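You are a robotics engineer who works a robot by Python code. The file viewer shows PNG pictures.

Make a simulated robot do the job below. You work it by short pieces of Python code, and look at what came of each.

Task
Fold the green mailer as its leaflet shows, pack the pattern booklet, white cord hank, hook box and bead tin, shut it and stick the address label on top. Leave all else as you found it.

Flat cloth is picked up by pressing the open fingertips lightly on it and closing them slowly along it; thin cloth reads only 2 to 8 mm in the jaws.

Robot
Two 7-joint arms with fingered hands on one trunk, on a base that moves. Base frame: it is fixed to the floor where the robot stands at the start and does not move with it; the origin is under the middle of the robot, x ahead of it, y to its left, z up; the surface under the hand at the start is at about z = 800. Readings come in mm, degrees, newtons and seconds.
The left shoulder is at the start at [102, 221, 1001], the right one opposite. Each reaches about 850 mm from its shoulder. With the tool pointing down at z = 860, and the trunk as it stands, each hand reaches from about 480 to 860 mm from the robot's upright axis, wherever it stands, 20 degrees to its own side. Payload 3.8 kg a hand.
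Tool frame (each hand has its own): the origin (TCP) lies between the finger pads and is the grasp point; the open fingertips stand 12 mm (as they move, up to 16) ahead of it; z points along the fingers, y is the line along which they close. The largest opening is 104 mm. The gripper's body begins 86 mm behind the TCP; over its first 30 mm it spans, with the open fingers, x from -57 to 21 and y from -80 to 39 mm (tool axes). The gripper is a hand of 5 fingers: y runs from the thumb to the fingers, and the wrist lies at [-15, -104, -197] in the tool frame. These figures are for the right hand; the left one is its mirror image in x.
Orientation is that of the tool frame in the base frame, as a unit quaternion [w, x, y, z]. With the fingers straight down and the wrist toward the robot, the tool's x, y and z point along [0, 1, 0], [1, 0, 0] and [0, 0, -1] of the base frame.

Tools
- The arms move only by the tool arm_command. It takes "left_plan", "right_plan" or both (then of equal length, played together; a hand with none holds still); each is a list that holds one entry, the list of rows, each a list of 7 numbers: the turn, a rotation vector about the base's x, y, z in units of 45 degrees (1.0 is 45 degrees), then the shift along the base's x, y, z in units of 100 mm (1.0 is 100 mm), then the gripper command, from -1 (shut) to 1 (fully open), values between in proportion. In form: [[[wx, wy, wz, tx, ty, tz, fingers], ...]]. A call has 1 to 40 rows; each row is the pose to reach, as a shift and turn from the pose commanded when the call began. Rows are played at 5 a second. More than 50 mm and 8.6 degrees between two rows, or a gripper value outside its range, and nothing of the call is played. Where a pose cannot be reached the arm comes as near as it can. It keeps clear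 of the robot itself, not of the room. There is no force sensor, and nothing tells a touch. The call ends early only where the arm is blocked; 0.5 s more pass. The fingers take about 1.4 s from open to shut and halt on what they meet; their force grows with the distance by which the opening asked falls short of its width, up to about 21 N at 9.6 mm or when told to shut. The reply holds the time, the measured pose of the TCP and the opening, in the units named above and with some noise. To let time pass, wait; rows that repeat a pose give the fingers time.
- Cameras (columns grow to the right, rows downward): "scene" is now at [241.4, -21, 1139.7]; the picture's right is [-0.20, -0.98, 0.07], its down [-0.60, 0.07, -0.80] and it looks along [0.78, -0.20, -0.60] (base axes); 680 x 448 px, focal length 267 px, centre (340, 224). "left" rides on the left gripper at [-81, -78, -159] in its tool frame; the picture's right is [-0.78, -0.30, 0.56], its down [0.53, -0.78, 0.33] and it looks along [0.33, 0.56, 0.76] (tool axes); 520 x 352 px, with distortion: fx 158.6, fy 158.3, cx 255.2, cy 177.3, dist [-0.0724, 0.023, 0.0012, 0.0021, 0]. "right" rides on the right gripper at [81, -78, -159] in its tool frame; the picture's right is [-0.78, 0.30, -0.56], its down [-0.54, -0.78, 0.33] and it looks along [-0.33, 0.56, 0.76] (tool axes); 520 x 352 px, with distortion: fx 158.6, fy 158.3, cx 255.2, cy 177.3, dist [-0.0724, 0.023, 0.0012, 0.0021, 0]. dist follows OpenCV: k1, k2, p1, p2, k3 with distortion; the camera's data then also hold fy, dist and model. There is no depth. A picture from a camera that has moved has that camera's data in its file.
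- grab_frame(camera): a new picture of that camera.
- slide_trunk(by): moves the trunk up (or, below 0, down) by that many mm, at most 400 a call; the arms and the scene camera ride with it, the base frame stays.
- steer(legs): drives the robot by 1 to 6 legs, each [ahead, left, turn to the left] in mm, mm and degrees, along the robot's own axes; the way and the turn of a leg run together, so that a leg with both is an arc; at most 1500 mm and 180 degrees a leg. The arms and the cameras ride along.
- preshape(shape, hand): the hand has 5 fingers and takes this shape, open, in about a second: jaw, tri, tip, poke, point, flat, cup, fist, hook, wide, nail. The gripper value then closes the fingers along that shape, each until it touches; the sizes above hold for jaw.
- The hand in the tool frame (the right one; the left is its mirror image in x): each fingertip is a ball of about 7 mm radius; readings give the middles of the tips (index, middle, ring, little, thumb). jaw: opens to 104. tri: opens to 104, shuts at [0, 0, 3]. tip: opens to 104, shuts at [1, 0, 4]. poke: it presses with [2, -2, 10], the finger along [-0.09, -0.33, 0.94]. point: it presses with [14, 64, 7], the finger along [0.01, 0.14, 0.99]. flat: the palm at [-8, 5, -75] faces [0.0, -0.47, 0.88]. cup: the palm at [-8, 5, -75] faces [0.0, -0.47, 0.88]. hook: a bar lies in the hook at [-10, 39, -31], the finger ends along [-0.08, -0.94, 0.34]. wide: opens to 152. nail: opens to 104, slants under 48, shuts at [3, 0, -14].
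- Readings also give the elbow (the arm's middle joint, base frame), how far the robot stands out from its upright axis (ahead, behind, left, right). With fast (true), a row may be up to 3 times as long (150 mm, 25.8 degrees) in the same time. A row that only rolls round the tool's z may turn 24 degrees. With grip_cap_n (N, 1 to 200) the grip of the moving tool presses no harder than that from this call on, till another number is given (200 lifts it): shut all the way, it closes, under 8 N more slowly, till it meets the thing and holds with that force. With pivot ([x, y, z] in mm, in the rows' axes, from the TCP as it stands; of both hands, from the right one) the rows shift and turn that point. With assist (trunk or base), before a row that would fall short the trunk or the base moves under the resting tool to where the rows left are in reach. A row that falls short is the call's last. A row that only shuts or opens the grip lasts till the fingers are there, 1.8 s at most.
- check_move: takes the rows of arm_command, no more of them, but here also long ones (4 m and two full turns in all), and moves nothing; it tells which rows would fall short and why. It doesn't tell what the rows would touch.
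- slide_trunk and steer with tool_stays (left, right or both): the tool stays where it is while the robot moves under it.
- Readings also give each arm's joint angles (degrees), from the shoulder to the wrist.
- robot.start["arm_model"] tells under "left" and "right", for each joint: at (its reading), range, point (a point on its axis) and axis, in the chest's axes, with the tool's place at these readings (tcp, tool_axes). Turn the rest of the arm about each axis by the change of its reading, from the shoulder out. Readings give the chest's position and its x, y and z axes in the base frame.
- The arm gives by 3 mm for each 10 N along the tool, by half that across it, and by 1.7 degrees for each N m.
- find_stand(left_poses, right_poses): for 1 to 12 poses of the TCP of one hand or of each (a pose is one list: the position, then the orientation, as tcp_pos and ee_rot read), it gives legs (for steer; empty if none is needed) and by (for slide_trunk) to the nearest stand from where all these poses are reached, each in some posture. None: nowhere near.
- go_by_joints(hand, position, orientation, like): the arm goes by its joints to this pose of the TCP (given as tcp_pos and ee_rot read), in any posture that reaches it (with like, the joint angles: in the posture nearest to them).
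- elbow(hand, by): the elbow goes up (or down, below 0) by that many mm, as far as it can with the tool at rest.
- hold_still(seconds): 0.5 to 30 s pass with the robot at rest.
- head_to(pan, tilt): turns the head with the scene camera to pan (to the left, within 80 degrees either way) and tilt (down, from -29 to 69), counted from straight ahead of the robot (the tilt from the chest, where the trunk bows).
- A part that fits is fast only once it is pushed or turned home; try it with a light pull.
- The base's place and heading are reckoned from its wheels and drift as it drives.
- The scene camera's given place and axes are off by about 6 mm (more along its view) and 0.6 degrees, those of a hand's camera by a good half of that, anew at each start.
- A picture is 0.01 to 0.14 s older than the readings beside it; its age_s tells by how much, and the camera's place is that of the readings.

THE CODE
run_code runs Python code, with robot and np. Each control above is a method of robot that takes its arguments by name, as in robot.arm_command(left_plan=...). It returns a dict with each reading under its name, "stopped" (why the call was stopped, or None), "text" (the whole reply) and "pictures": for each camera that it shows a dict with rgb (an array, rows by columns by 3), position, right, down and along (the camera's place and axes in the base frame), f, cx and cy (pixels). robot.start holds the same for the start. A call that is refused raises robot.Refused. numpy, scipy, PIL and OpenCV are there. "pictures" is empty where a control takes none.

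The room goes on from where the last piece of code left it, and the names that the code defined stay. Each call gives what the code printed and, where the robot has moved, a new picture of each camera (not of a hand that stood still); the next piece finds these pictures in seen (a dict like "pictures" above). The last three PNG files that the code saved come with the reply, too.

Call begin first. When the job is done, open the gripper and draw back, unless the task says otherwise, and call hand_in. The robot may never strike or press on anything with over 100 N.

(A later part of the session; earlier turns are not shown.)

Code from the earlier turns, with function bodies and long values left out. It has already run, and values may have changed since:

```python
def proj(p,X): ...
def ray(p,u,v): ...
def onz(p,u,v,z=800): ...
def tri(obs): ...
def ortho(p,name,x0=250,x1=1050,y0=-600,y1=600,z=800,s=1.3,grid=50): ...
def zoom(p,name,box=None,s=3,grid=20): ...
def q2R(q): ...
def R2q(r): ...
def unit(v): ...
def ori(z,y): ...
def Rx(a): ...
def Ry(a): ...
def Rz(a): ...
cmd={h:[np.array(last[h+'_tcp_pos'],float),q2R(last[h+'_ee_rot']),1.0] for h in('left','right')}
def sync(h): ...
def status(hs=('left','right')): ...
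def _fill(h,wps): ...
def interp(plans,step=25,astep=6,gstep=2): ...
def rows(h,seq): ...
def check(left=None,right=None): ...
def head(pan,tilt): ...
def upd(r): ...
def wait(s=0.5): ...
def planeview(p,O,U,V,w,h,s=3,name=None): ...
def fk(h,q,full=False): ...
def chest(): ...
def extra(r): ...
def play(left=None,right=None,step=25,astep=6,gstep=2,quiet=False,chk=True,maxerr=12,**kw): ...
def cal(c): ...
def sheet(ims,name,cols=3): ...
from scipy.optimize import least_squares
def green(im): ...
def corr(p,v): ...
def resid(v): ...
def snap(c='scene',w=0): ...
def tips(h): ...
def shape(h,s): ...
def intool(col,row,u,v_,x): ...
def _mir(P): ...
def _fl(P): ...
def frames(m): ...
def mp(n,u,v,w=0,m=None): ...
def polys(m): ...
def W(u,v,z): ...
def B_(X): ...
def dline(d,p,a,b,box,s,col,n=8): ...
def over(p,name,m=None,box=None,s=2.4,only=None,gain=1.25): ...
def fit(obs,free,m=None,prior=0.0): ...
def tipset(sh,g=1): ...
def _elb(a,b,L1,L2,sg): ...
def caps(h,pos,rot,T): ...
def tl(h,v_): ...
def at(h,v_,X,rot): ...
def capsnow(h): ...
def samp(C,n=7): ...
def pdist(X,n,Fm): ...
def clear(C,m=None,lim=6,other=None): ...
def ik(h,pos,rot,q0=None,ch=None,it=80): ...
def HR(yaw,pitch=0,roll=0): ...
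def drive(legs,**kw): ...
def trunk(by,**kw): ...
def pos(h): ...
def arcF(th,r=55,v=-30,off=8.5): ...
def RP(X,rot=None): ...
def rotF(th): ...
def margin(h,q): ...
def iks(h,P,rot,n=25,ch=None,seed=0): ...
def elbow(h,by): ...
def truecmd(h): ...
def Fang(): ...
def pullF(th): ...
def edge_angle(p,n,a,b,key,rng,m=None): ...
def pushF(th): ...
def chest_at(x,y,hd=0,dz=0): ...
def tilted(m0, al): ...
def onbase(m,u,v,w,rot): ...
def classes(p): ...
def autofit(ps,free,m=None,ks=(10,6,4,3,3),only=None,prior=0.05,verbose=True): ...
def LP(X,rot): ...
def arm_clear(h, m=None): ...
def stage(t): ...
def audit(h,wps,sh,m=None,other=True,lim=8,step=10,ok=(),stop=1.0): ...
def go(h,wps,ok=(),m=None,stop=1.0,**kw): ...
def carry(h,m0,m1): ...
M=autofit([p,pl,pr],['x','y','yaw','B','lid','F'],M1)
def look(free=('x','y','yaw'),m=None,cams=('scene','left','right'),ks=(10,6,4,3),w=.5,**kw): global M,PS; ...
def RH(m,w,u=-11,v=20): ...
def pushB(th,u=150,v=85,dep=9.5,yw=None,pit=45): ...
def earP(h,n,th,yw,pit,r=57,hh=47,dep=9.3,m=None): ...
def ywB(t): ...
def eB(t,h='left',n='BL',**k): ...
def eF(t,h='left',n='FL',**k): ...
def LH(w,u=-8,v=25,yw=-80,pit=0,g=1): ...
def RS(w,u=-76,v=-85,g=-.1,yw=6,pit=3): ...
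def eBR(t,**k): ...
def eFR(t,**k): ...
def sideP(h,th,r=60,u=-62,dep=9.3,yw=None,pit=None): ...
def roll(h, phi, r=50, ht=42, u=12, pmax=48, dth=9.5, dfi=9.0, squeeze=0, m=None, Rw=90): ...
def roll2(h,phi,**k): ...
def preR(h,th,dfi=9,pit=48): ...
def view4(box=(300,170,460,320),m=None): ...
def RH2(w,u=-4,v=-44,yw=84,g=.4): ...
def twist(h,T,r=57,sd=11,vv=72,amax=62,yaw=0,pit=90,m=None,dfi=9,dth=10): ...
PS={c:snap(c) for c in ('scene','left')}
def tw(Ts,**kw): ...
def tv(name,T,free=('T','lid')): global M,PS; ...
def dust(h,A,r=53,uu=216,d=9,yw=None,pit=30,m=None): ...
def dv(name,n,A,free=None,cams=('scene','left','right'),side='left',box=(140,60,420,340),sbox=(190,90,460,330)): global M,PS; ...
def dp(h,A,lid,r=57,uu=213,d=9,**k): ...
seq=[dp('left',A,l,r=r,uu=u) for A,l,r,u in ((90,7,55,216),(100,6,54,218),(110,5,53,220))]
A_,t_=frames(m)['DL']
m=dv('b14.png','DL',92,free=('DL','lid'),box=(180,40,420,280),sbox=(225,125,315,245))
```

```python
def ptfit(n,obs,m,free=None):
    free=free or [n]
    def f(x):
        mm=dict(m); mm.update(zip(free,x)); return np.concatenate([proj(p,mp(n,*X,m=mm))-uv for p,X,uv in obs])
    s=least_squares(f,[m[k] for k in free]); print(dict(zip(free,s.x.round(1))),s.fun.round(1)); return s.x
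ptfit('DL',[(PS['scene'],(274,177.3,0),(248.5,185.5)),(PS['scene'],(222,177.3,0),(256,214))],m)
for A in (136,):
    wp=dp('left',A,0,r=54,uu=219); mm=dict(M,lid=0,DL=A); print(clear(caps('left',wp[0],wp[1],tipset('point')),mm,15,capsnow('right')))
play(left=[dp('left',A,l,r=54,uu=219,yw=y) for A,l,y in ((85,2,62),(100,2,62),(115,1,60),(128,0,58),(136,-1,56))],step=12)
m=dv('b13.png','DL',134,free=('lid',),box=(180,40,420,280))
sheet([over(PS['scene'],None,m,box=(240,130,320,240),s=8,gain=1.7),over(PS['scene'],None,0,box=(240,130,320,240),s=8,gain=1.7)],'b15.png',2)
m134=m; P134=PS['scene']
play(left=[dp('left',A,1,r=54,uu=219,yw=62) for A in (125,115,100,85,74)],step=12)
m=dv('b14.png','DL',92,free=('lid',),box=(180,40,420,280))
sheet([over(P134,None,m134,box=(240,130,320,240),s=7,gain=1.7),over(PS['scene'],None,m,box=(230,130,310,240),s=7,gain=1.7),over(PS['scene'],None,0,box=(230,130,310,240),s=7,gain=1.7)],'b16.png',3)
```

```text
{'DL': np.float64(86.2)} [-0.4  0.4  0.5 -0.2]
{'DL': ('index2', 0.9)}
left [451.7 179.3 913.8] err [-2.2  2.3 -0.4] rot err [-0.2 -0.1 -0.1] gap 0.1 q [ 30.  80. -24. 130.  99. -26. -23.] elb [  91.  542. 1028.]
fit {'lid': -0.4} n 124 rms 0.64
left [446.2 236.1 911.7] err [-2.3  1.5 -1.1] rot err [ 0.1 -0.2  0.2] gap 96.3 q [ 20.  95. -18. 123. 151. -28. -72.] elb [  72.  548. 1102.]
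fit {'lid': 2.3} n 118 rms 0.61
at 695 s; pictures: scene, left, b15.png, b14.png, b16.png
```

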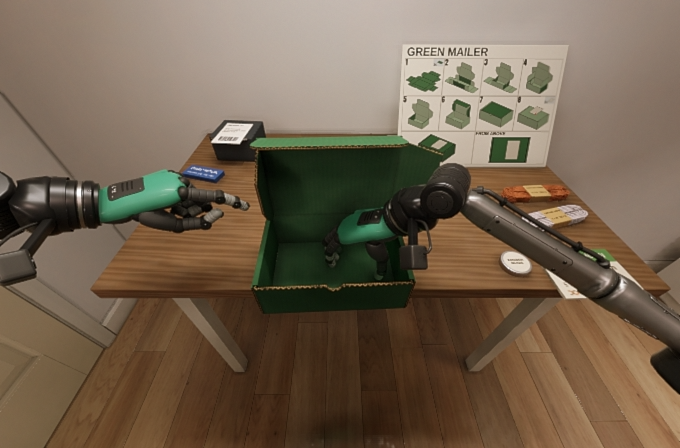

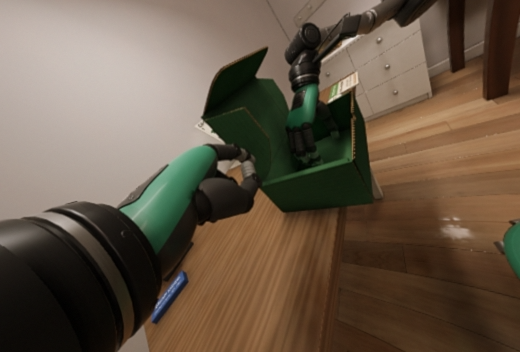

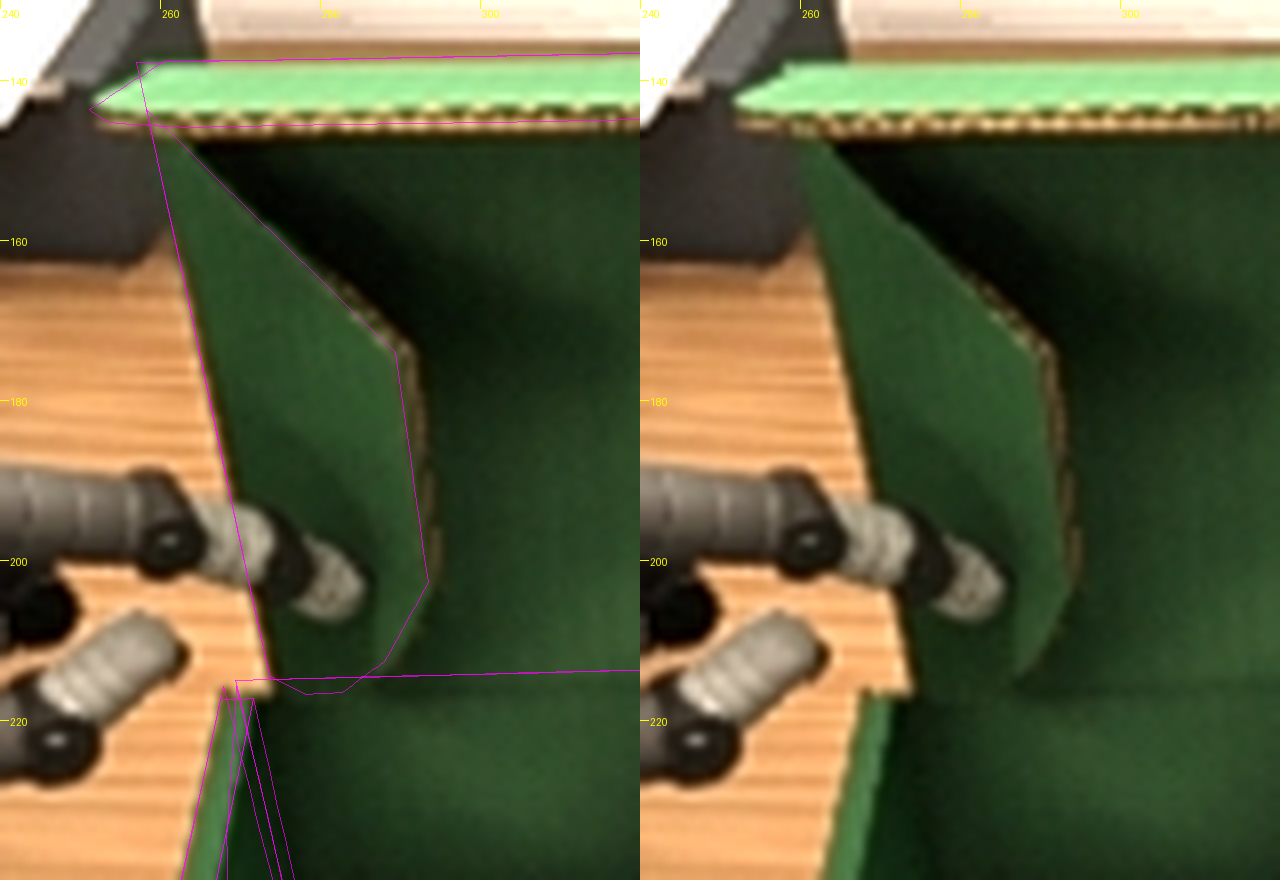

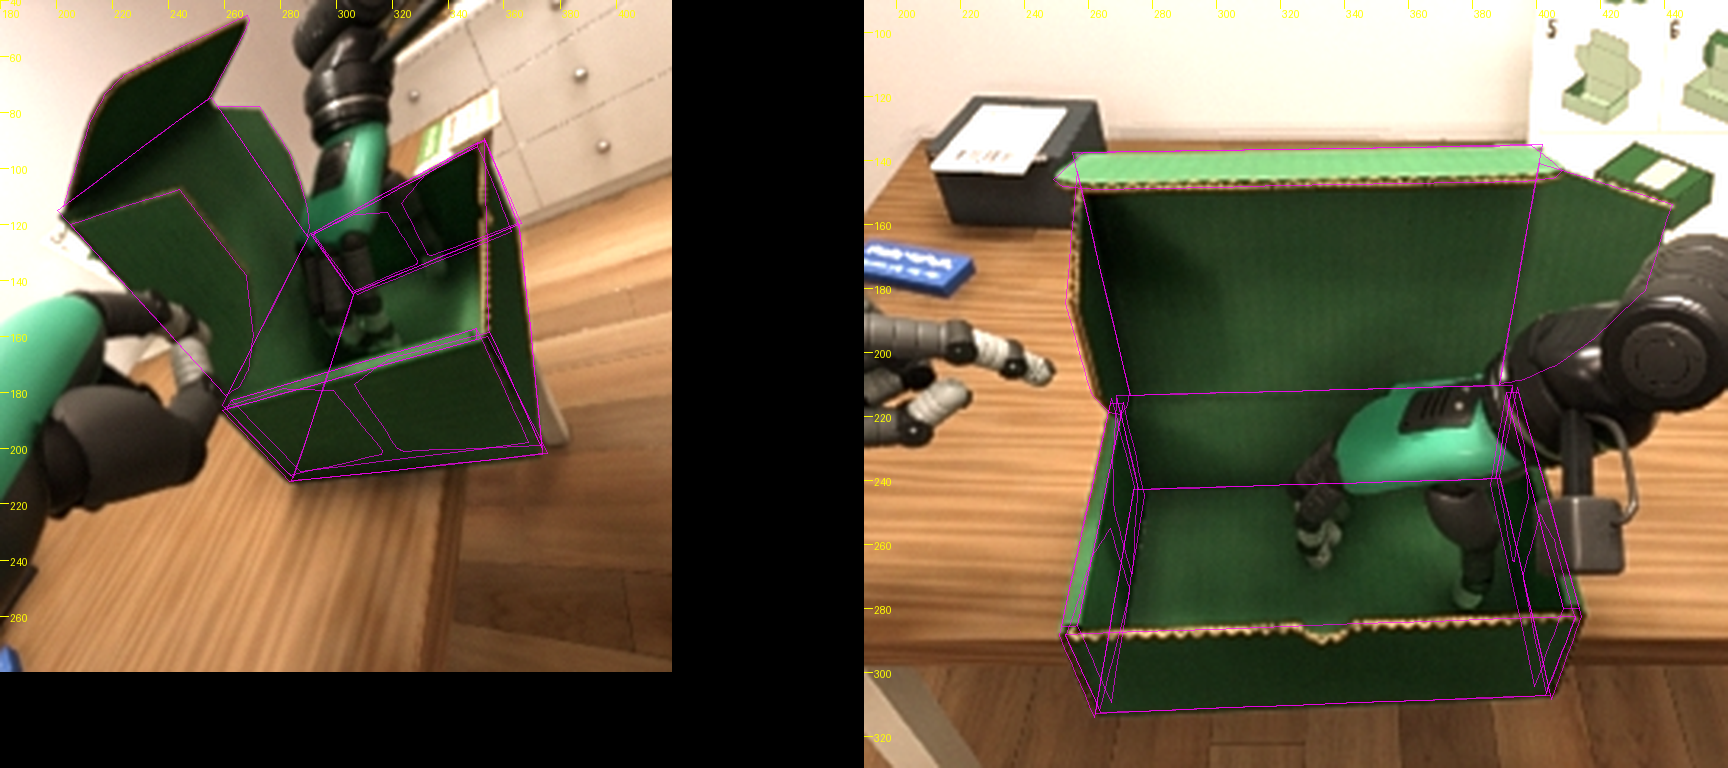

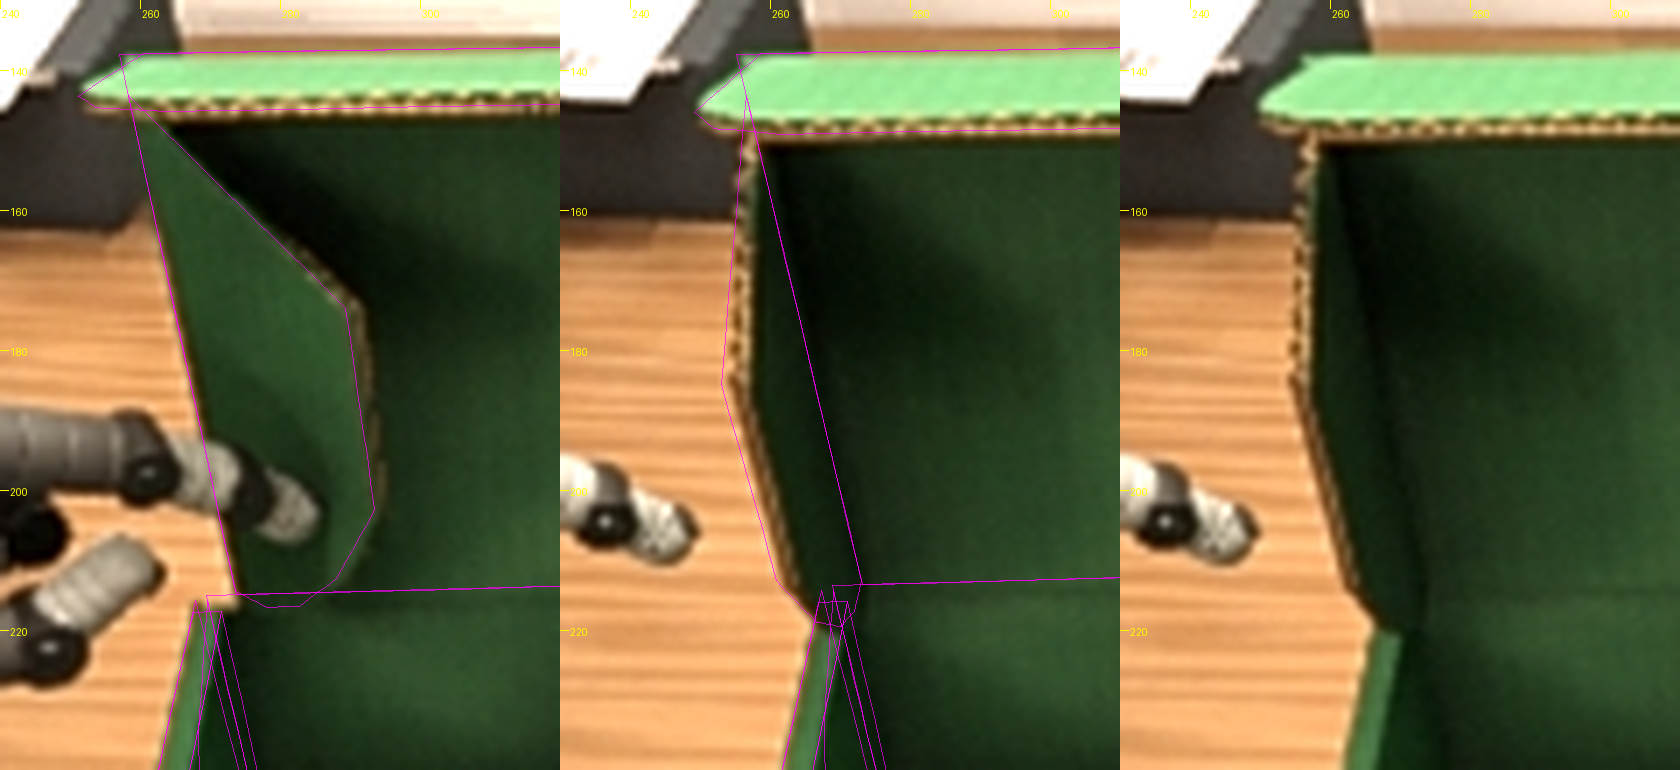

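```python
M.update(DL=94,lid=2.3,x=443,y=47,yaw=3.4)
res=[]
for yw in (-70,-60,-50,-40,-30):
  for u in (-20,-10,0,10):
    for v in (0,15,30):
      for g in (.4,-.1):
        P,r_,_=LH(12.7,u,v,yw,0,g); worst={}
        for mm in (M,dict(M,lid=13,DR=40),dict(M,lid=0,DR=135)):
            for k,val in clear(caps('left',P,r_,tipset('jaw',g)),mm,40).items():
                if k not in('base','table') and (k not in worst or val[-1]<worst[k][-1]): worst[k]=val
        k=min(worst,key=lambda k:worst[k][-1]); res.append((worst[k][-1],yw,u,v,g,k,worst[k][0]))
for r in sorted(res,reverse=True)[:12]:
    P,r_,_=LH(12.7,r[2],r[3],r[1],0,r[4]); q,e,el=ik('left',P,r_); print(r,q.round(),round(e,1))
q=None
for A in (-14,0,40,80,115,136):
    wp,m=dust('right',A,r=56,uu=215); q,e,el=ik('right',wp[0],wp[1],q)
    print(A,wp[0].round(),q.round(),round(e,1),el.round(),clear(caps('right',wp[0],wp[1],tipset('point')),m,15))
```

```text
(18.7, -40, -10, 0, -0.1, 'B', 'little1') [-40. 145.  28. 126. 162.  13. -39.] 68.6
(16.6, -40, -10, 0, 0.4, 'B', 'little1') [-40. 145.  28. 126. 162.  13. -39.] 68.6
(15.3, -30, -10, 15, -0.1, 'F', 'thumb1') [-37. 145.  24. 129. 162.  18. -32.] 77.0
(15.3, -30, -10, 0, -0.1, 'F', 'thumb1') [-39. 145.  26. 128. 162.  19. -33.] 82.6
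(13.5, -50, -20, 0, -0.1, 'F', 'thumb1') [ 52.  35. -51. 124.  45. -78.  20.] 0.2
(13.1, -30, -10, 15, 0.4, 'F', 'thumb1') [-37. 145.  24. 129. 162.  18. -32.] 77.0
(13.1, -30, -10, 0, 0.4, 'F', 'thumb1') [-39. 145.  26. 128. 162.  19. -33.] 82.6
(13.0, -40, -10, 15, 0.4, 'DL', 'wrist') [-37. 145.  26. 127. 162.  12. -39.] 62.9
(13.0, -40, -10, 15, -0.1, 'DL', 'wrist') [-37. 145.  26. 127. 162.  12. -39.] 62.9
(11.9, -50, -20, 0, 0.4, 'F', 'thumb1') [ 52.  35. -51. 124.  45. -78.  20.] 0.2
(11.4, -30, -10, 30, 0.4, 'DL', 'palm') [-34. 145.  21. 129. 162.  18. -32.] 71.4
(11.4, -30, -10, 30, -0.1, 'DL', 'palm') [-34. 145.  21. 129. 162.  18. -32.] 71.4
-14 [ 579. -157.  908.] [  83.   27.  -41.   34.  115. -107.  -91.] 0.2 [ 311. -301. 1012.] {'DR': ('index2', 0.9)}
0 [ 566. -162.  908.] [  79.   31.  -39.   43.  117. -106.  -87.] 0.1 [ 297. -319.  998.] {'DR': ('index2', 0.9)}
40 [ 519. -160.  908.] [ 61.  47. -32.  76. 122. -89. -73.] 0.0 [ 225. -387.  958.] {'DR': ('index2', 0.9)}
80 [ 478. -134.  908.] [ 44.  60. -26. 103. 123. -64. -61.] 0.1 [ 153. -433.  960.] {'DR': ('index2', 0.9)}
115 [ 463. -100.  908.] [ 37.  68. -26. 119. 114. -43. -45.] 0.0 [ 123. -452.  982.] {'DR': ('index2', 0.9)}
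136 [466. -80. 908.] [ 41.  68. -31. 123. 103. -37. -32.] 0.1 [ 129. -451.  983.] {'DR': ('index2', 0.9)}
at 695 s; pictures: none, as the robot has not moved
```

```python
for yw,u,v,g in ((-42,-12,0,.1),(-45,-14,0,.1)):
    P,r_,_=LH(12.7,u,v,yw,0,g); print(yw,[(round(a),q.round()) for a,q,el in iks('left',P,r_,n=15)[:3]],clear(caps('left',P,r_,tipset('jaw',g)),M,25))
go('right',[RH2(25,-4,-44,68),RH2(55,-18,-44,68),RH2(100,-45,-50,68),RH2(110,-55,-110,68),RH2(115,-20,-230,75)],ok=('base','table'))
print(arm_clear('right'))
```

```text
-42 [(20, array([  60.,   38.,  -60.,  124., -138.,   77., -147.])), (20, array([ 36.,  18., -36., 124.,  27., -92.,  12.])), (20, array([ 35.,  17., -35., 124.,  26., -92.,  10.]))] {'base': ('thumb2', 0.4), 'F': ('thumb1', 16.6), 'B': ('little1', 19.1), 'table': ('thumb2', 2.9)}
-45 [(20, array([  59.,   38.,  -58.,  124., -136.,   76., -151.])), (20, array([ 36.,  19., -35., 124.,  30., -91.,   9.])), (20, array([ 36.,  19., -36., 124.,  30., -91.,   9.]))] {'base': ('thumb2', 0.4), 'F': ('thumb1', 16.0), 'B': ('little1', 21.0), 'table': ('middle2', 2.9)}
audit right 32 {'base': (('thumb2', 4.2), 0), 'table': (('thumb2', 6.5), 0)}
right [ 437.5 -184.2  913.3] err [ 0.8 -0.4 -3.2] rot err [ 0.5 -0.  -0.2] gap 74.3 q [ 57.  66. -32. 112. 104. -82. -40.] elb [ 164. -445. 1002.]
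{}
at 698 s; pictures: scene, right
```

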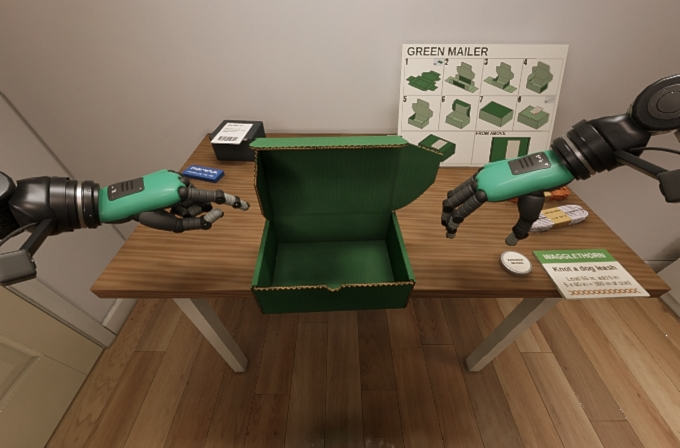

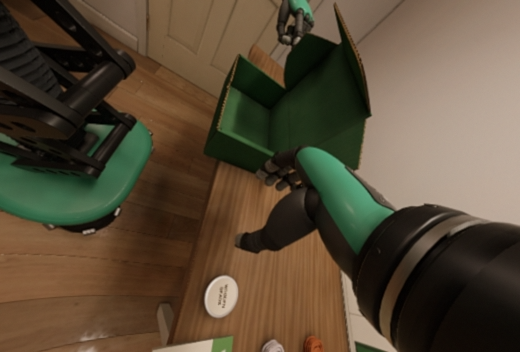

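```python
go('left',[(cmd['left'][0]+[0,50,10],None,1),(np.array([440,300,950.]),HR(-65,5),1)])
shape('left','jaw')
elbow('left',-200); status(['left'])
wps=[LH(125,-50,200,-60,0,.1),LH(118,-62,80,-58,0,.1),LH(105,-52,10,-52,0,.1),LH(55,-28,0,-46,0,.1),LH(25,-14,0,-44,0,.1)]
audit('left',wps,'jaw',lim=15)
check(left=wps)
```

```text
audit left 12 {}
left [440.6 300.6 947.2] err [ 0.6  0.6 -2.8] rot err [ 0.1 -0.3  0.1] gap 96.3 q [ 46.  76. -18. 113. 109. -75. -36.] elb [ 114.  539. 1028.]
left jaw 93.5 [[-5.4, 59.4, 3.8], [11.3, 50.4, 4.4], [27.1, 51.7, 1.9], [44.2, 45.2, -14.4], [-1.0, -53.9, 3.0]]
None ['left hand out of reach, approached as far as the arm can: row 1']
left [441.2 299.8 946.6] err [ 1.2 -0.2 -3.4] rot err [-0.1 -0.3  0.1] gap 101.7 q [  42.   32.   12.  113.   77. -114.  -34.] elb [193. 412. 881.]
left [441.2 299.8 946.6] err [ 1.2 -0.2 -3.4] rot err [-0.1 -0.3  0.1] gap 101.7 q [  42.   32.   12.  113.   77. -114.  -34.] elb [193. 412. 881.]
audit left 40 {'DL': (('little1', -2.8), 17), 'F': (('thumb2', 4.0), 31), 'base': (('thumb2', 12.7), 39)}
Traceback (most recent call last):
  File "code106", line 5, in <module>
    audit('left',wps,'jaw',lim=15)
    ~~~~~^^^^^^^^^^^^^^^^^^^^^^^^^
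  File "code48", line 9, in audit
    if bad: raise RuntimeError('would touch '+str(bad))
            ^^^^^^^^^^^^^^^^^^^^^^^^^^^^^^^^^^^^^^^^^^^
RuntimeError: would touch ['DL']
at 703 s; pictures: scene, left
```

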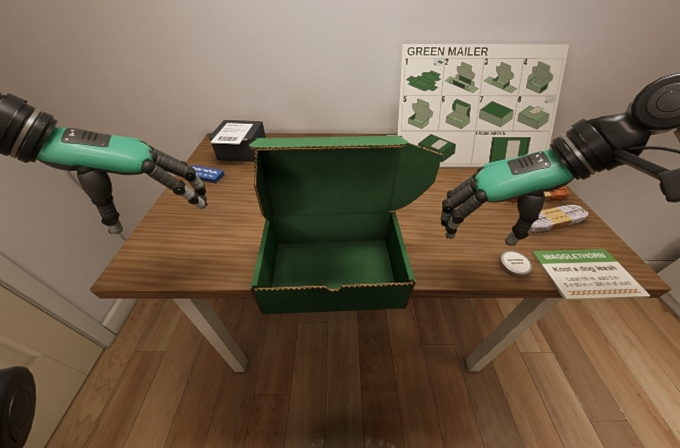

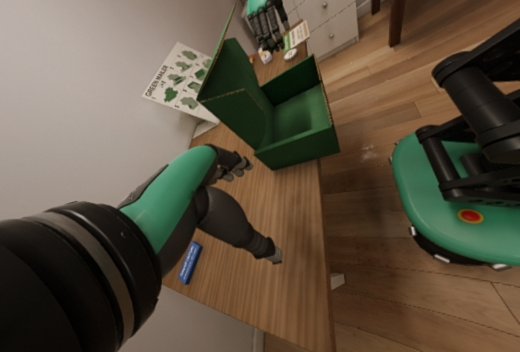

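```python
wps=[LH(115,-60,200,-80,0,-.3),LH(108,-68,80,-80,0,-.3),LH(102,-58,10,-75,0,-.3),LH(85,-35,-5,-65,0,-.3),LH(55,-22,-5,-52,0,-.1),LH(25,-14,-2,-44,0,.1)]
audit('left',wps,'jaw',lim=20,stop=-99)
print(check(left=wps))
```

```text
audit left 43 {'DL': (('palm', 11.8), 18), 'F': (('thumb2', 15.0), 30), 'L': (('thumb2', 18.6), 21), 'L1': (('thumb2', 18.2), 21), 'FL': (('thumb2', 18.9), 21), 'L2': (('thumb2', 18.4), 21), 'T': (('wrist', 19.3), 34), 'base': (('thumb2', 12.7), 42), 'table': (('middle2', 15.2), 42)}
every row is in reach
left fingertips at the last pose, as now bent (base frame): [[470.0, 2.0, 823.0], [481.0, 15.0, 822.0], [492.0, 28.0, 826.0], [500.0, 40.0, 845.0], [384.0, 84.0, 824.0]]
{'stopped': None, 'text': 'every row is in reach\nleft fingertips at the last pose, as now bent (base frame): [[470.0, 2.0, 823.0], [481.0, 15.0, 822.0], [492.0, 28.0, 826.0], [500.0, 40.0, 845.0], [384.0, 84.0, 824.0]]', 'every row is in reach': '', 'left fingertips at the last pose, as now bent (base frame)': [[470.0, 2.0, 823.0], [481.0, 15.0, 822.0], [492.0, 28.0, 826.0], [500.0, 40.0, 845.0], [384.0, 84.0, 824.0]], 'pictures': {}}
at 703 s; pictures: scene
```

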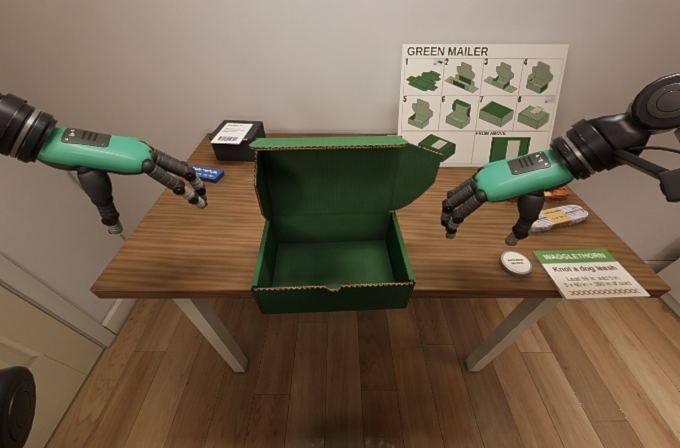

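```python
go('left',wps)
go('left',[LH(8,-14,-2,-44,0,.1)],ok=('base','table'))
print(arm_clear('left'))
P,r_,g=cmd['right']; go('right',[(P+[10,-50,40],r_,g)])
shape('right','point')
wp,_=dust('right',-16,r=58,uu=213)
go('right',[(wp[0]+[-40,-90,60],wp[1],1),(wp[0]+[0,-60,20],wp[1],1),wp])
M=dv('b17.png','DR',0,free=('x','y','yaw','lid','DR'),side='right',box=(120,40,380,280))
```

```text
audit left 43 {}
left [429.4  45.7 826.1] err [ 0.3  1.5 -0.4] rot err [ 0.  -0.1 -0.1] gap 55.5 q [ 45.  27. -42. 124.  36. -88.  19.] elb [212. 369. 863.]
audit left 2 {'base': (('thumb2', -4.3), 1), 'table': (('middle2', -1.8), 1)}
left [430.1  43.7 815.7] err [ 1.  -0.5  6.2] rot err [ 0.  -0.4 -0.2] gap 55.5 q [ 44.  27. -43. 124.  35. -86.  18.] elb [205. 370. 858.]
{'DL': ('wristhouse', 33.8), 'T': ('wristhouse', 39.5)}
audit right 7 {}
right [ 445.2 -232.9  956.3] err [-1.5  0.9 -0.2] rot err [ 0.2 -0.1  0.1] gap 74.3 q [ 62.  68. -29. 105. 109. -89. -45.] elb [ 160. -451. 1022.]
right point 0.0 [[14.1, 65.3, -1.0], [-8.6, -6.2, -53.0], [-25.1, -10.4, -59.0], [-37.7, -9.6, -61.8], [18.7, 33.4, -27.1]]
audit right 24 {}
CHECK (13 rows): right hand would fall short: row 10 (row 10: joint 6 at its end (1 is at the shoulder); short by 15.0 mm and 0.0 degrees; another posture of the arm reaches the last pose; with assist the robot looks for a place from which the rows are in reach)
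right fingertips at the last pose, as now bent (base frame): [[556.0, -107.0, 939.0], [599.0, -188.0, 947.0], [616.0, -189.0, 951.0], [629.0, -189.0, 954.0], [561.0, -148.0, 945.0]]
Traceback (most recent call last):
  File "code108", line 7, in <module>
    go('right',[(wp[0]+[-40,-90,60],wp[1],1),(wp[0]+[0,-60,20],wp[1],1),wp])
    ~~^^^^^^^^^^^^^^^^^^^^^^^^^^^^^^^^^^^^^^^^^^^^^^^^^^^^^^^^^^^^^^^^^^^^^^
  File "code48", line 11, in go
    audit(h,wps,last[h+'_shape'],m,ok=ok,stop=stop); return play(**{h:wps},**kw)
                                                            ~~~~^^^^^^^^^^^^^^^^
  File "code9", line 9, in play
    print('CHECK (%d rows):'%len(idx),t); raise RuntimeError('not in reach, nothing moved')
                                          ^^^^^^^^^^^^^^^^^^^^^^^^^^^^^^^^^^^^^^^^^^^^^^^^^
RuntimeError: not in reach, nothing moved
at 711 s; pictures: scene, right, left
```

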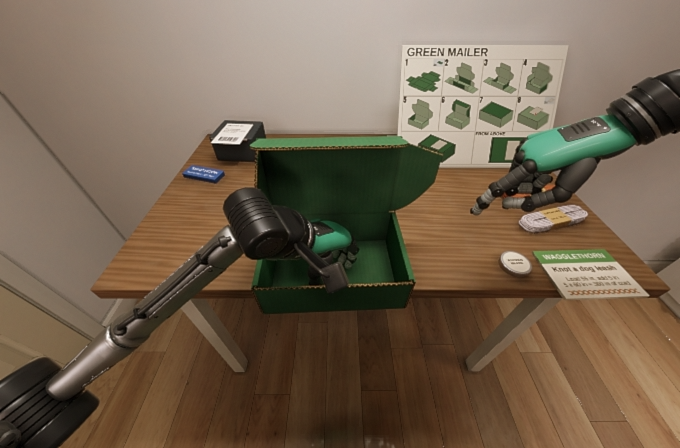

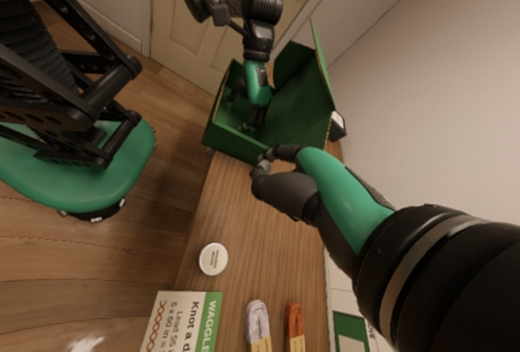

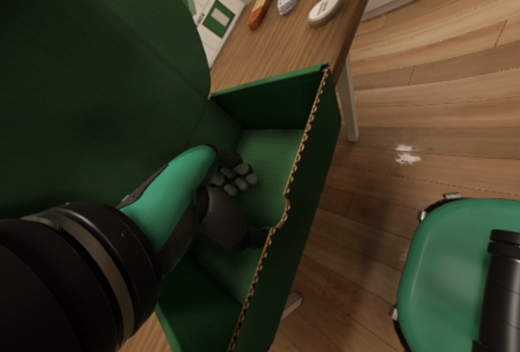

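```python
wp,_=dust('right',-14,r=58,uu=213,yw=88)
go('right',[(wp[0]+[-40,-60,30],wp[1],1),(wp[0]+[0,-45,10],wp[1],1),wp])
M=dv('b17.png','DR',0,free=('x','y','yaw','lid','DR'),side='right',box=(120,40,380,280))
```

```text
audit right 19 {}
right [ 570.3 -163.1  902.2] err [ 1.5  0.3 -4.2] rot err [-0.2  0.1  0.2] gap 0.0 q [ 70.  38. -34.  59. 116. -93. -77.] elb [ 264. -352.  969.]
fit {'x': 444.8, 'y': 45.7, 'yaw': 3.9, 'lid': 3.2, 'DR': 5.0} n 140 rms 0.89
at 714 s; pictures: scene, right, b17.png
```

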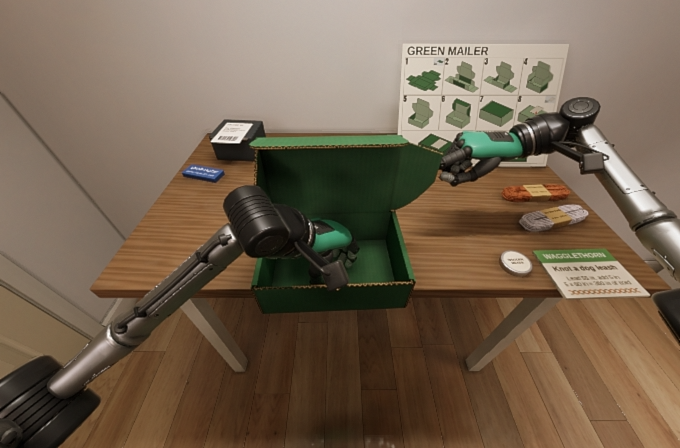

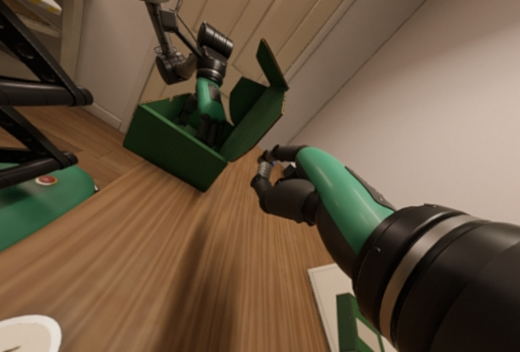

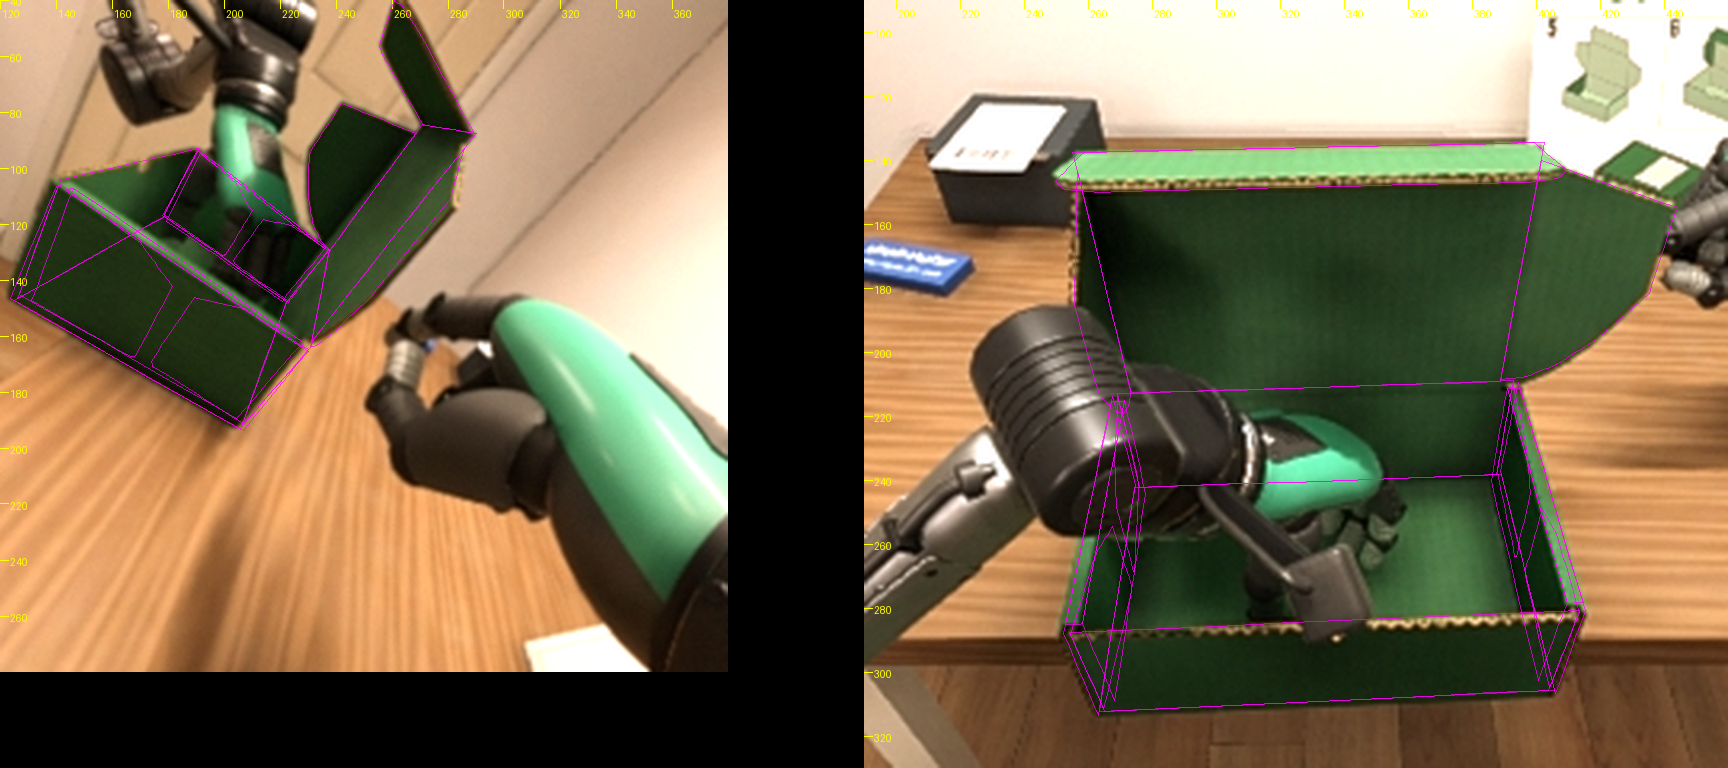

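```python
M.update(x=444,y=46,yaw=3.7,DR=2)
yR=lambda A: np.interp(A,[0,40,136],[88,86,56])
play(right=[dp('right',A,l,r=57,uu=217,yw=yR(A)) for A,l in ((-8,3),(0,3),(10,5),(20,7),(30,8),(45,9))],step=12)
m=dv('b18.png','DR',44,free=('x','y','yaw','lid','DR'),side='right',box=(120,40,380,280))
A_,t_=frames(m)['DR']; print(A_.T@(tips('right')[0]-t_))
```

```text
right [ 504.9 -159.3  905. ] err [ 1.4  2.  -0.4] rot err [ 0.3  0.1 -0.2] gap 96.1 q [ 53.  51. -27.  86. 122. -82. -69.] elb [ 197. -404.  949.]
fit {'x': 441.1, 'y': 47.7, 'yaw': 2.8, 'lid': 10.9, 'DR': 37.8} n 122 rms 0.65
[ 215.5 -161.5   -9.4]
at 717 s; pictures: scene, right, left, b18.png
```

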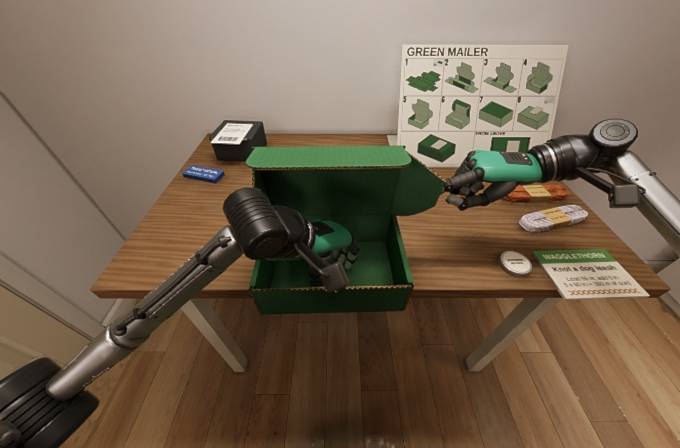

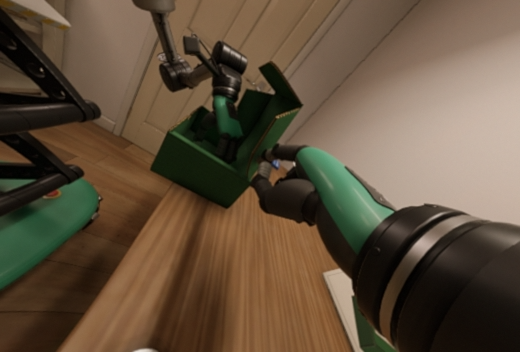

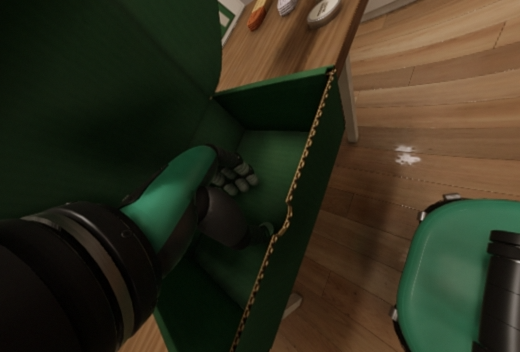

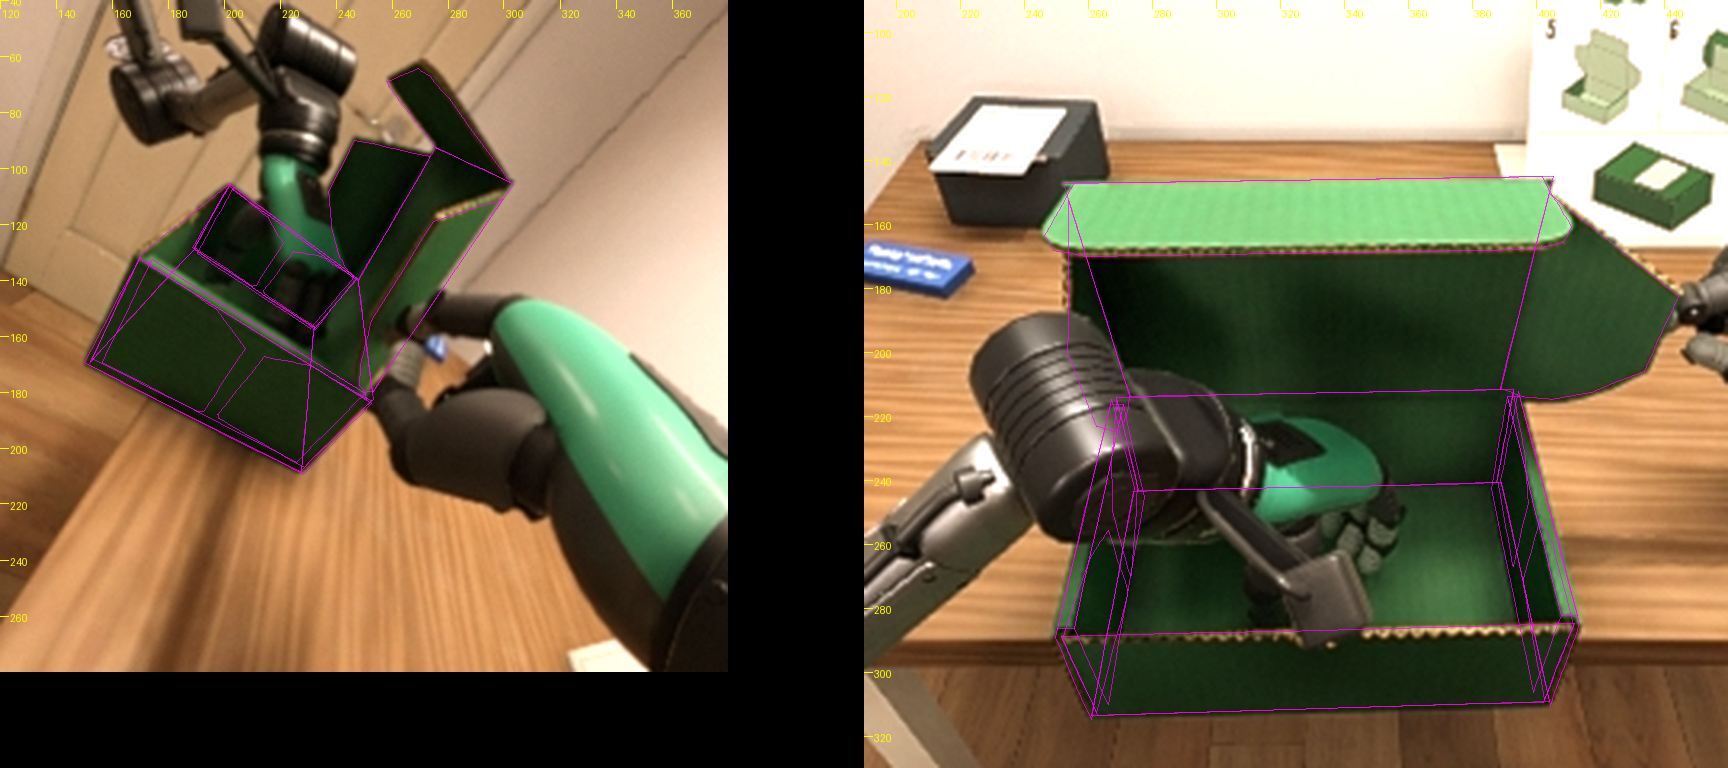

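```python
M.update(x=442,y=47.5,yaw=2.9)
play(right=[dp('right',A,l,r=r,uu=u,yw=yR(A)) for A,l,r,u in ((50,11,55,217),(60,11,55,217),(70,10,55,217),(80,9,55,218),(90,7,55,219),(100,5,54,220),(110,3,54,220))],step=12)
m=dv('b19.png','DR',108,free=('x','y','yaw','lid','DR'),side='right',box=(120,40,380,280))
A_,t_=frames(m)['DR']; print(A_.T@(tips('right')[0]-t_))
```

```text
right [ 462.7 -104.3  912.1] err [0.9 0.9 0.1] rot err [-0.   0.3  0.1] gap 96.1 q [ 35.  66. -22. 118. 113. -47. -45.] elb [ 124. -447.  969.]
fit {'x': 440.1, 'y': 48.1, 'yaw': 2.4, 'lid': 4.5, 'DR': 108.0} n 118 rms 0.68
[ 219.9 -156.9   -6.1]
at 720 s; pictures: scene, right, b19.png
```

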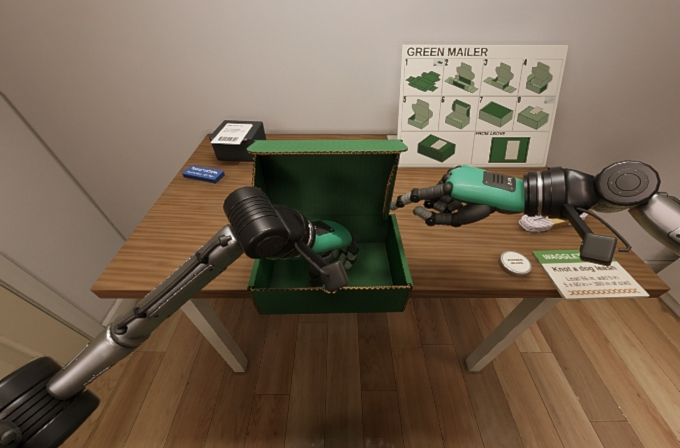

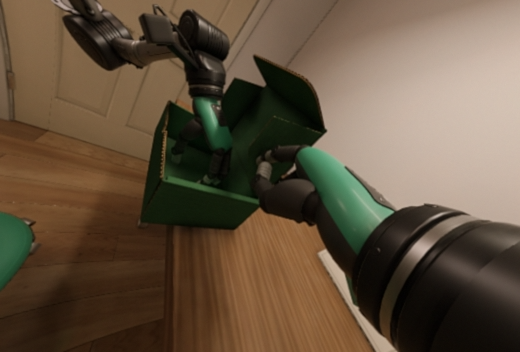

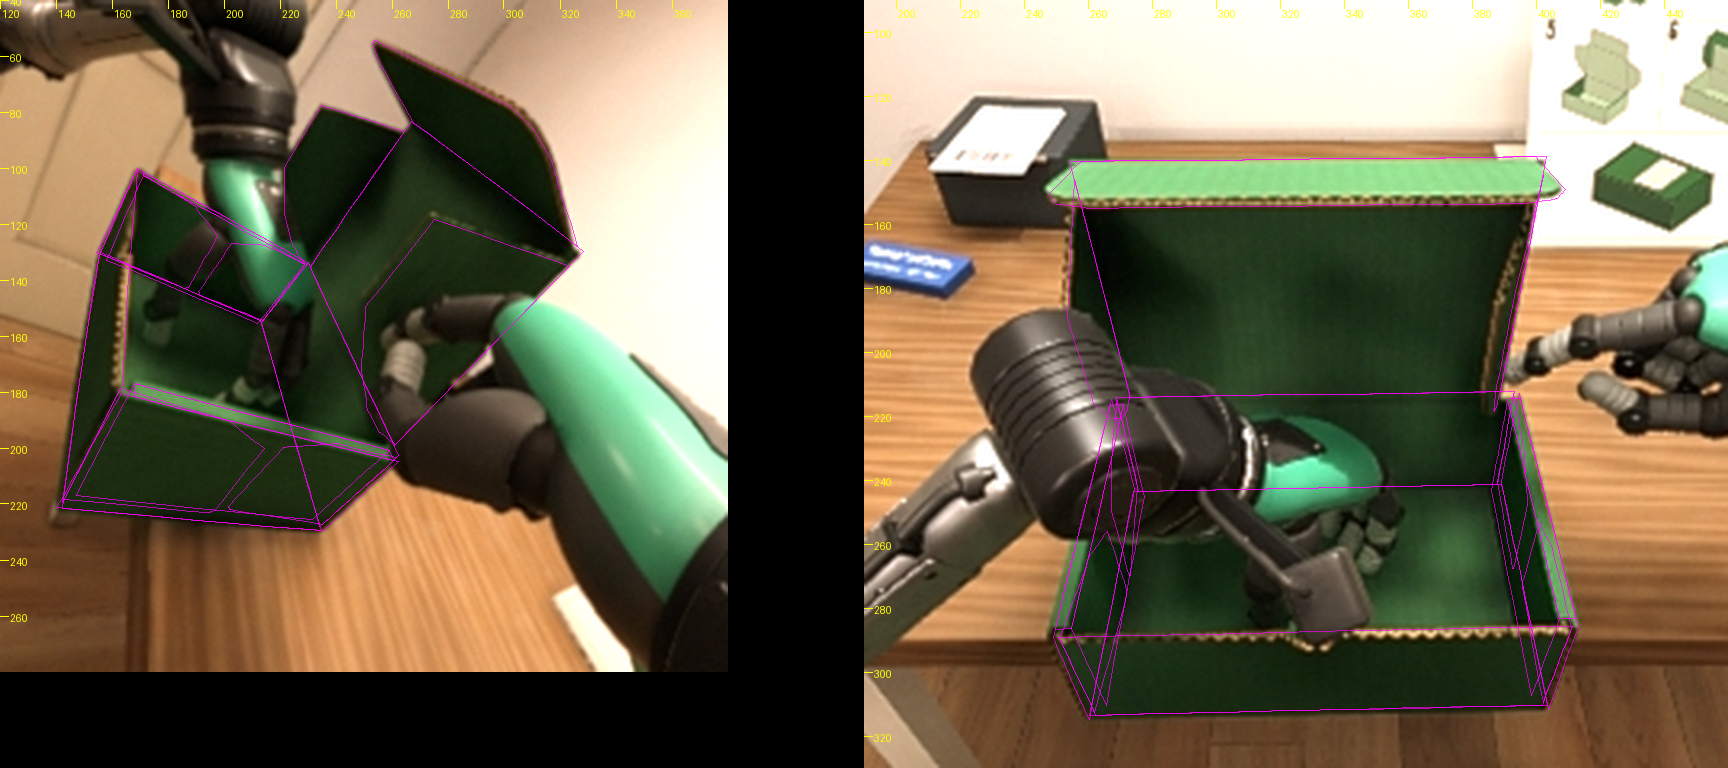

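```python
M.update(x=441,y=48,yaw=2.5)
play(right=[dp('right',A,l,r=r,uu=u,yw=yR(A)) for A,l,r,u in ((120,2,54,220),(131,0,54,220))],step=12)
m=dv('b19.png','DR',133,free=('x','y','yaw','lid'),side='right',box=(120,40,380,280)); m134=m; P134=PS['scene']
play(right=[dp('right',A,2,r=54,uu=220,yw=62) for A in (122,112,100,85,72)],step=12)
m=dv('b20.png','DR',92,free=('x','y','yaw','lid'),side='right',box=(120,40,380,280))
sheet([over(P134,None,m134,box=(345,130,425,240),s=7,gain=1.7),over(PS['scene'],None,m,box=(345,130,425,240),s=7,gain=1.7),over(PS['scene'],None,0,box=(345,130,425,240),s=7,gain=1.7)],'b21.png',3)
```

```text
right [463.8 -85.  914.9] err [ 0.7 -0.7  0.3] rot err [ 0.1 -0.2  0.1] gap 0.2 q [ 38.  69. -27. 124. 101. -37. -30.] elb [ 123. -455.  983.]
fit {'x': 439.0, 'y': 50.1, 'yaw': 3.7, 'lid': -0.3} n 132 rms 0.76
right [ 467.3 -139.   911.3] err [ 1.8  0.4 -1.7] rot err [ 0.2 -0.1 -0.2] gap 0.2 q [ 28.  72. -16. 117. 120. -45. -50.] elb [ 102. -462.  994.]
fit {'x': 439.5, 'y': 49.8, 'yaw': 3.2, 'lid': 2.6} n 129 rms 0.75
at 724 s; pictures: scene, right, b19.png, b20.png, b21.png
```

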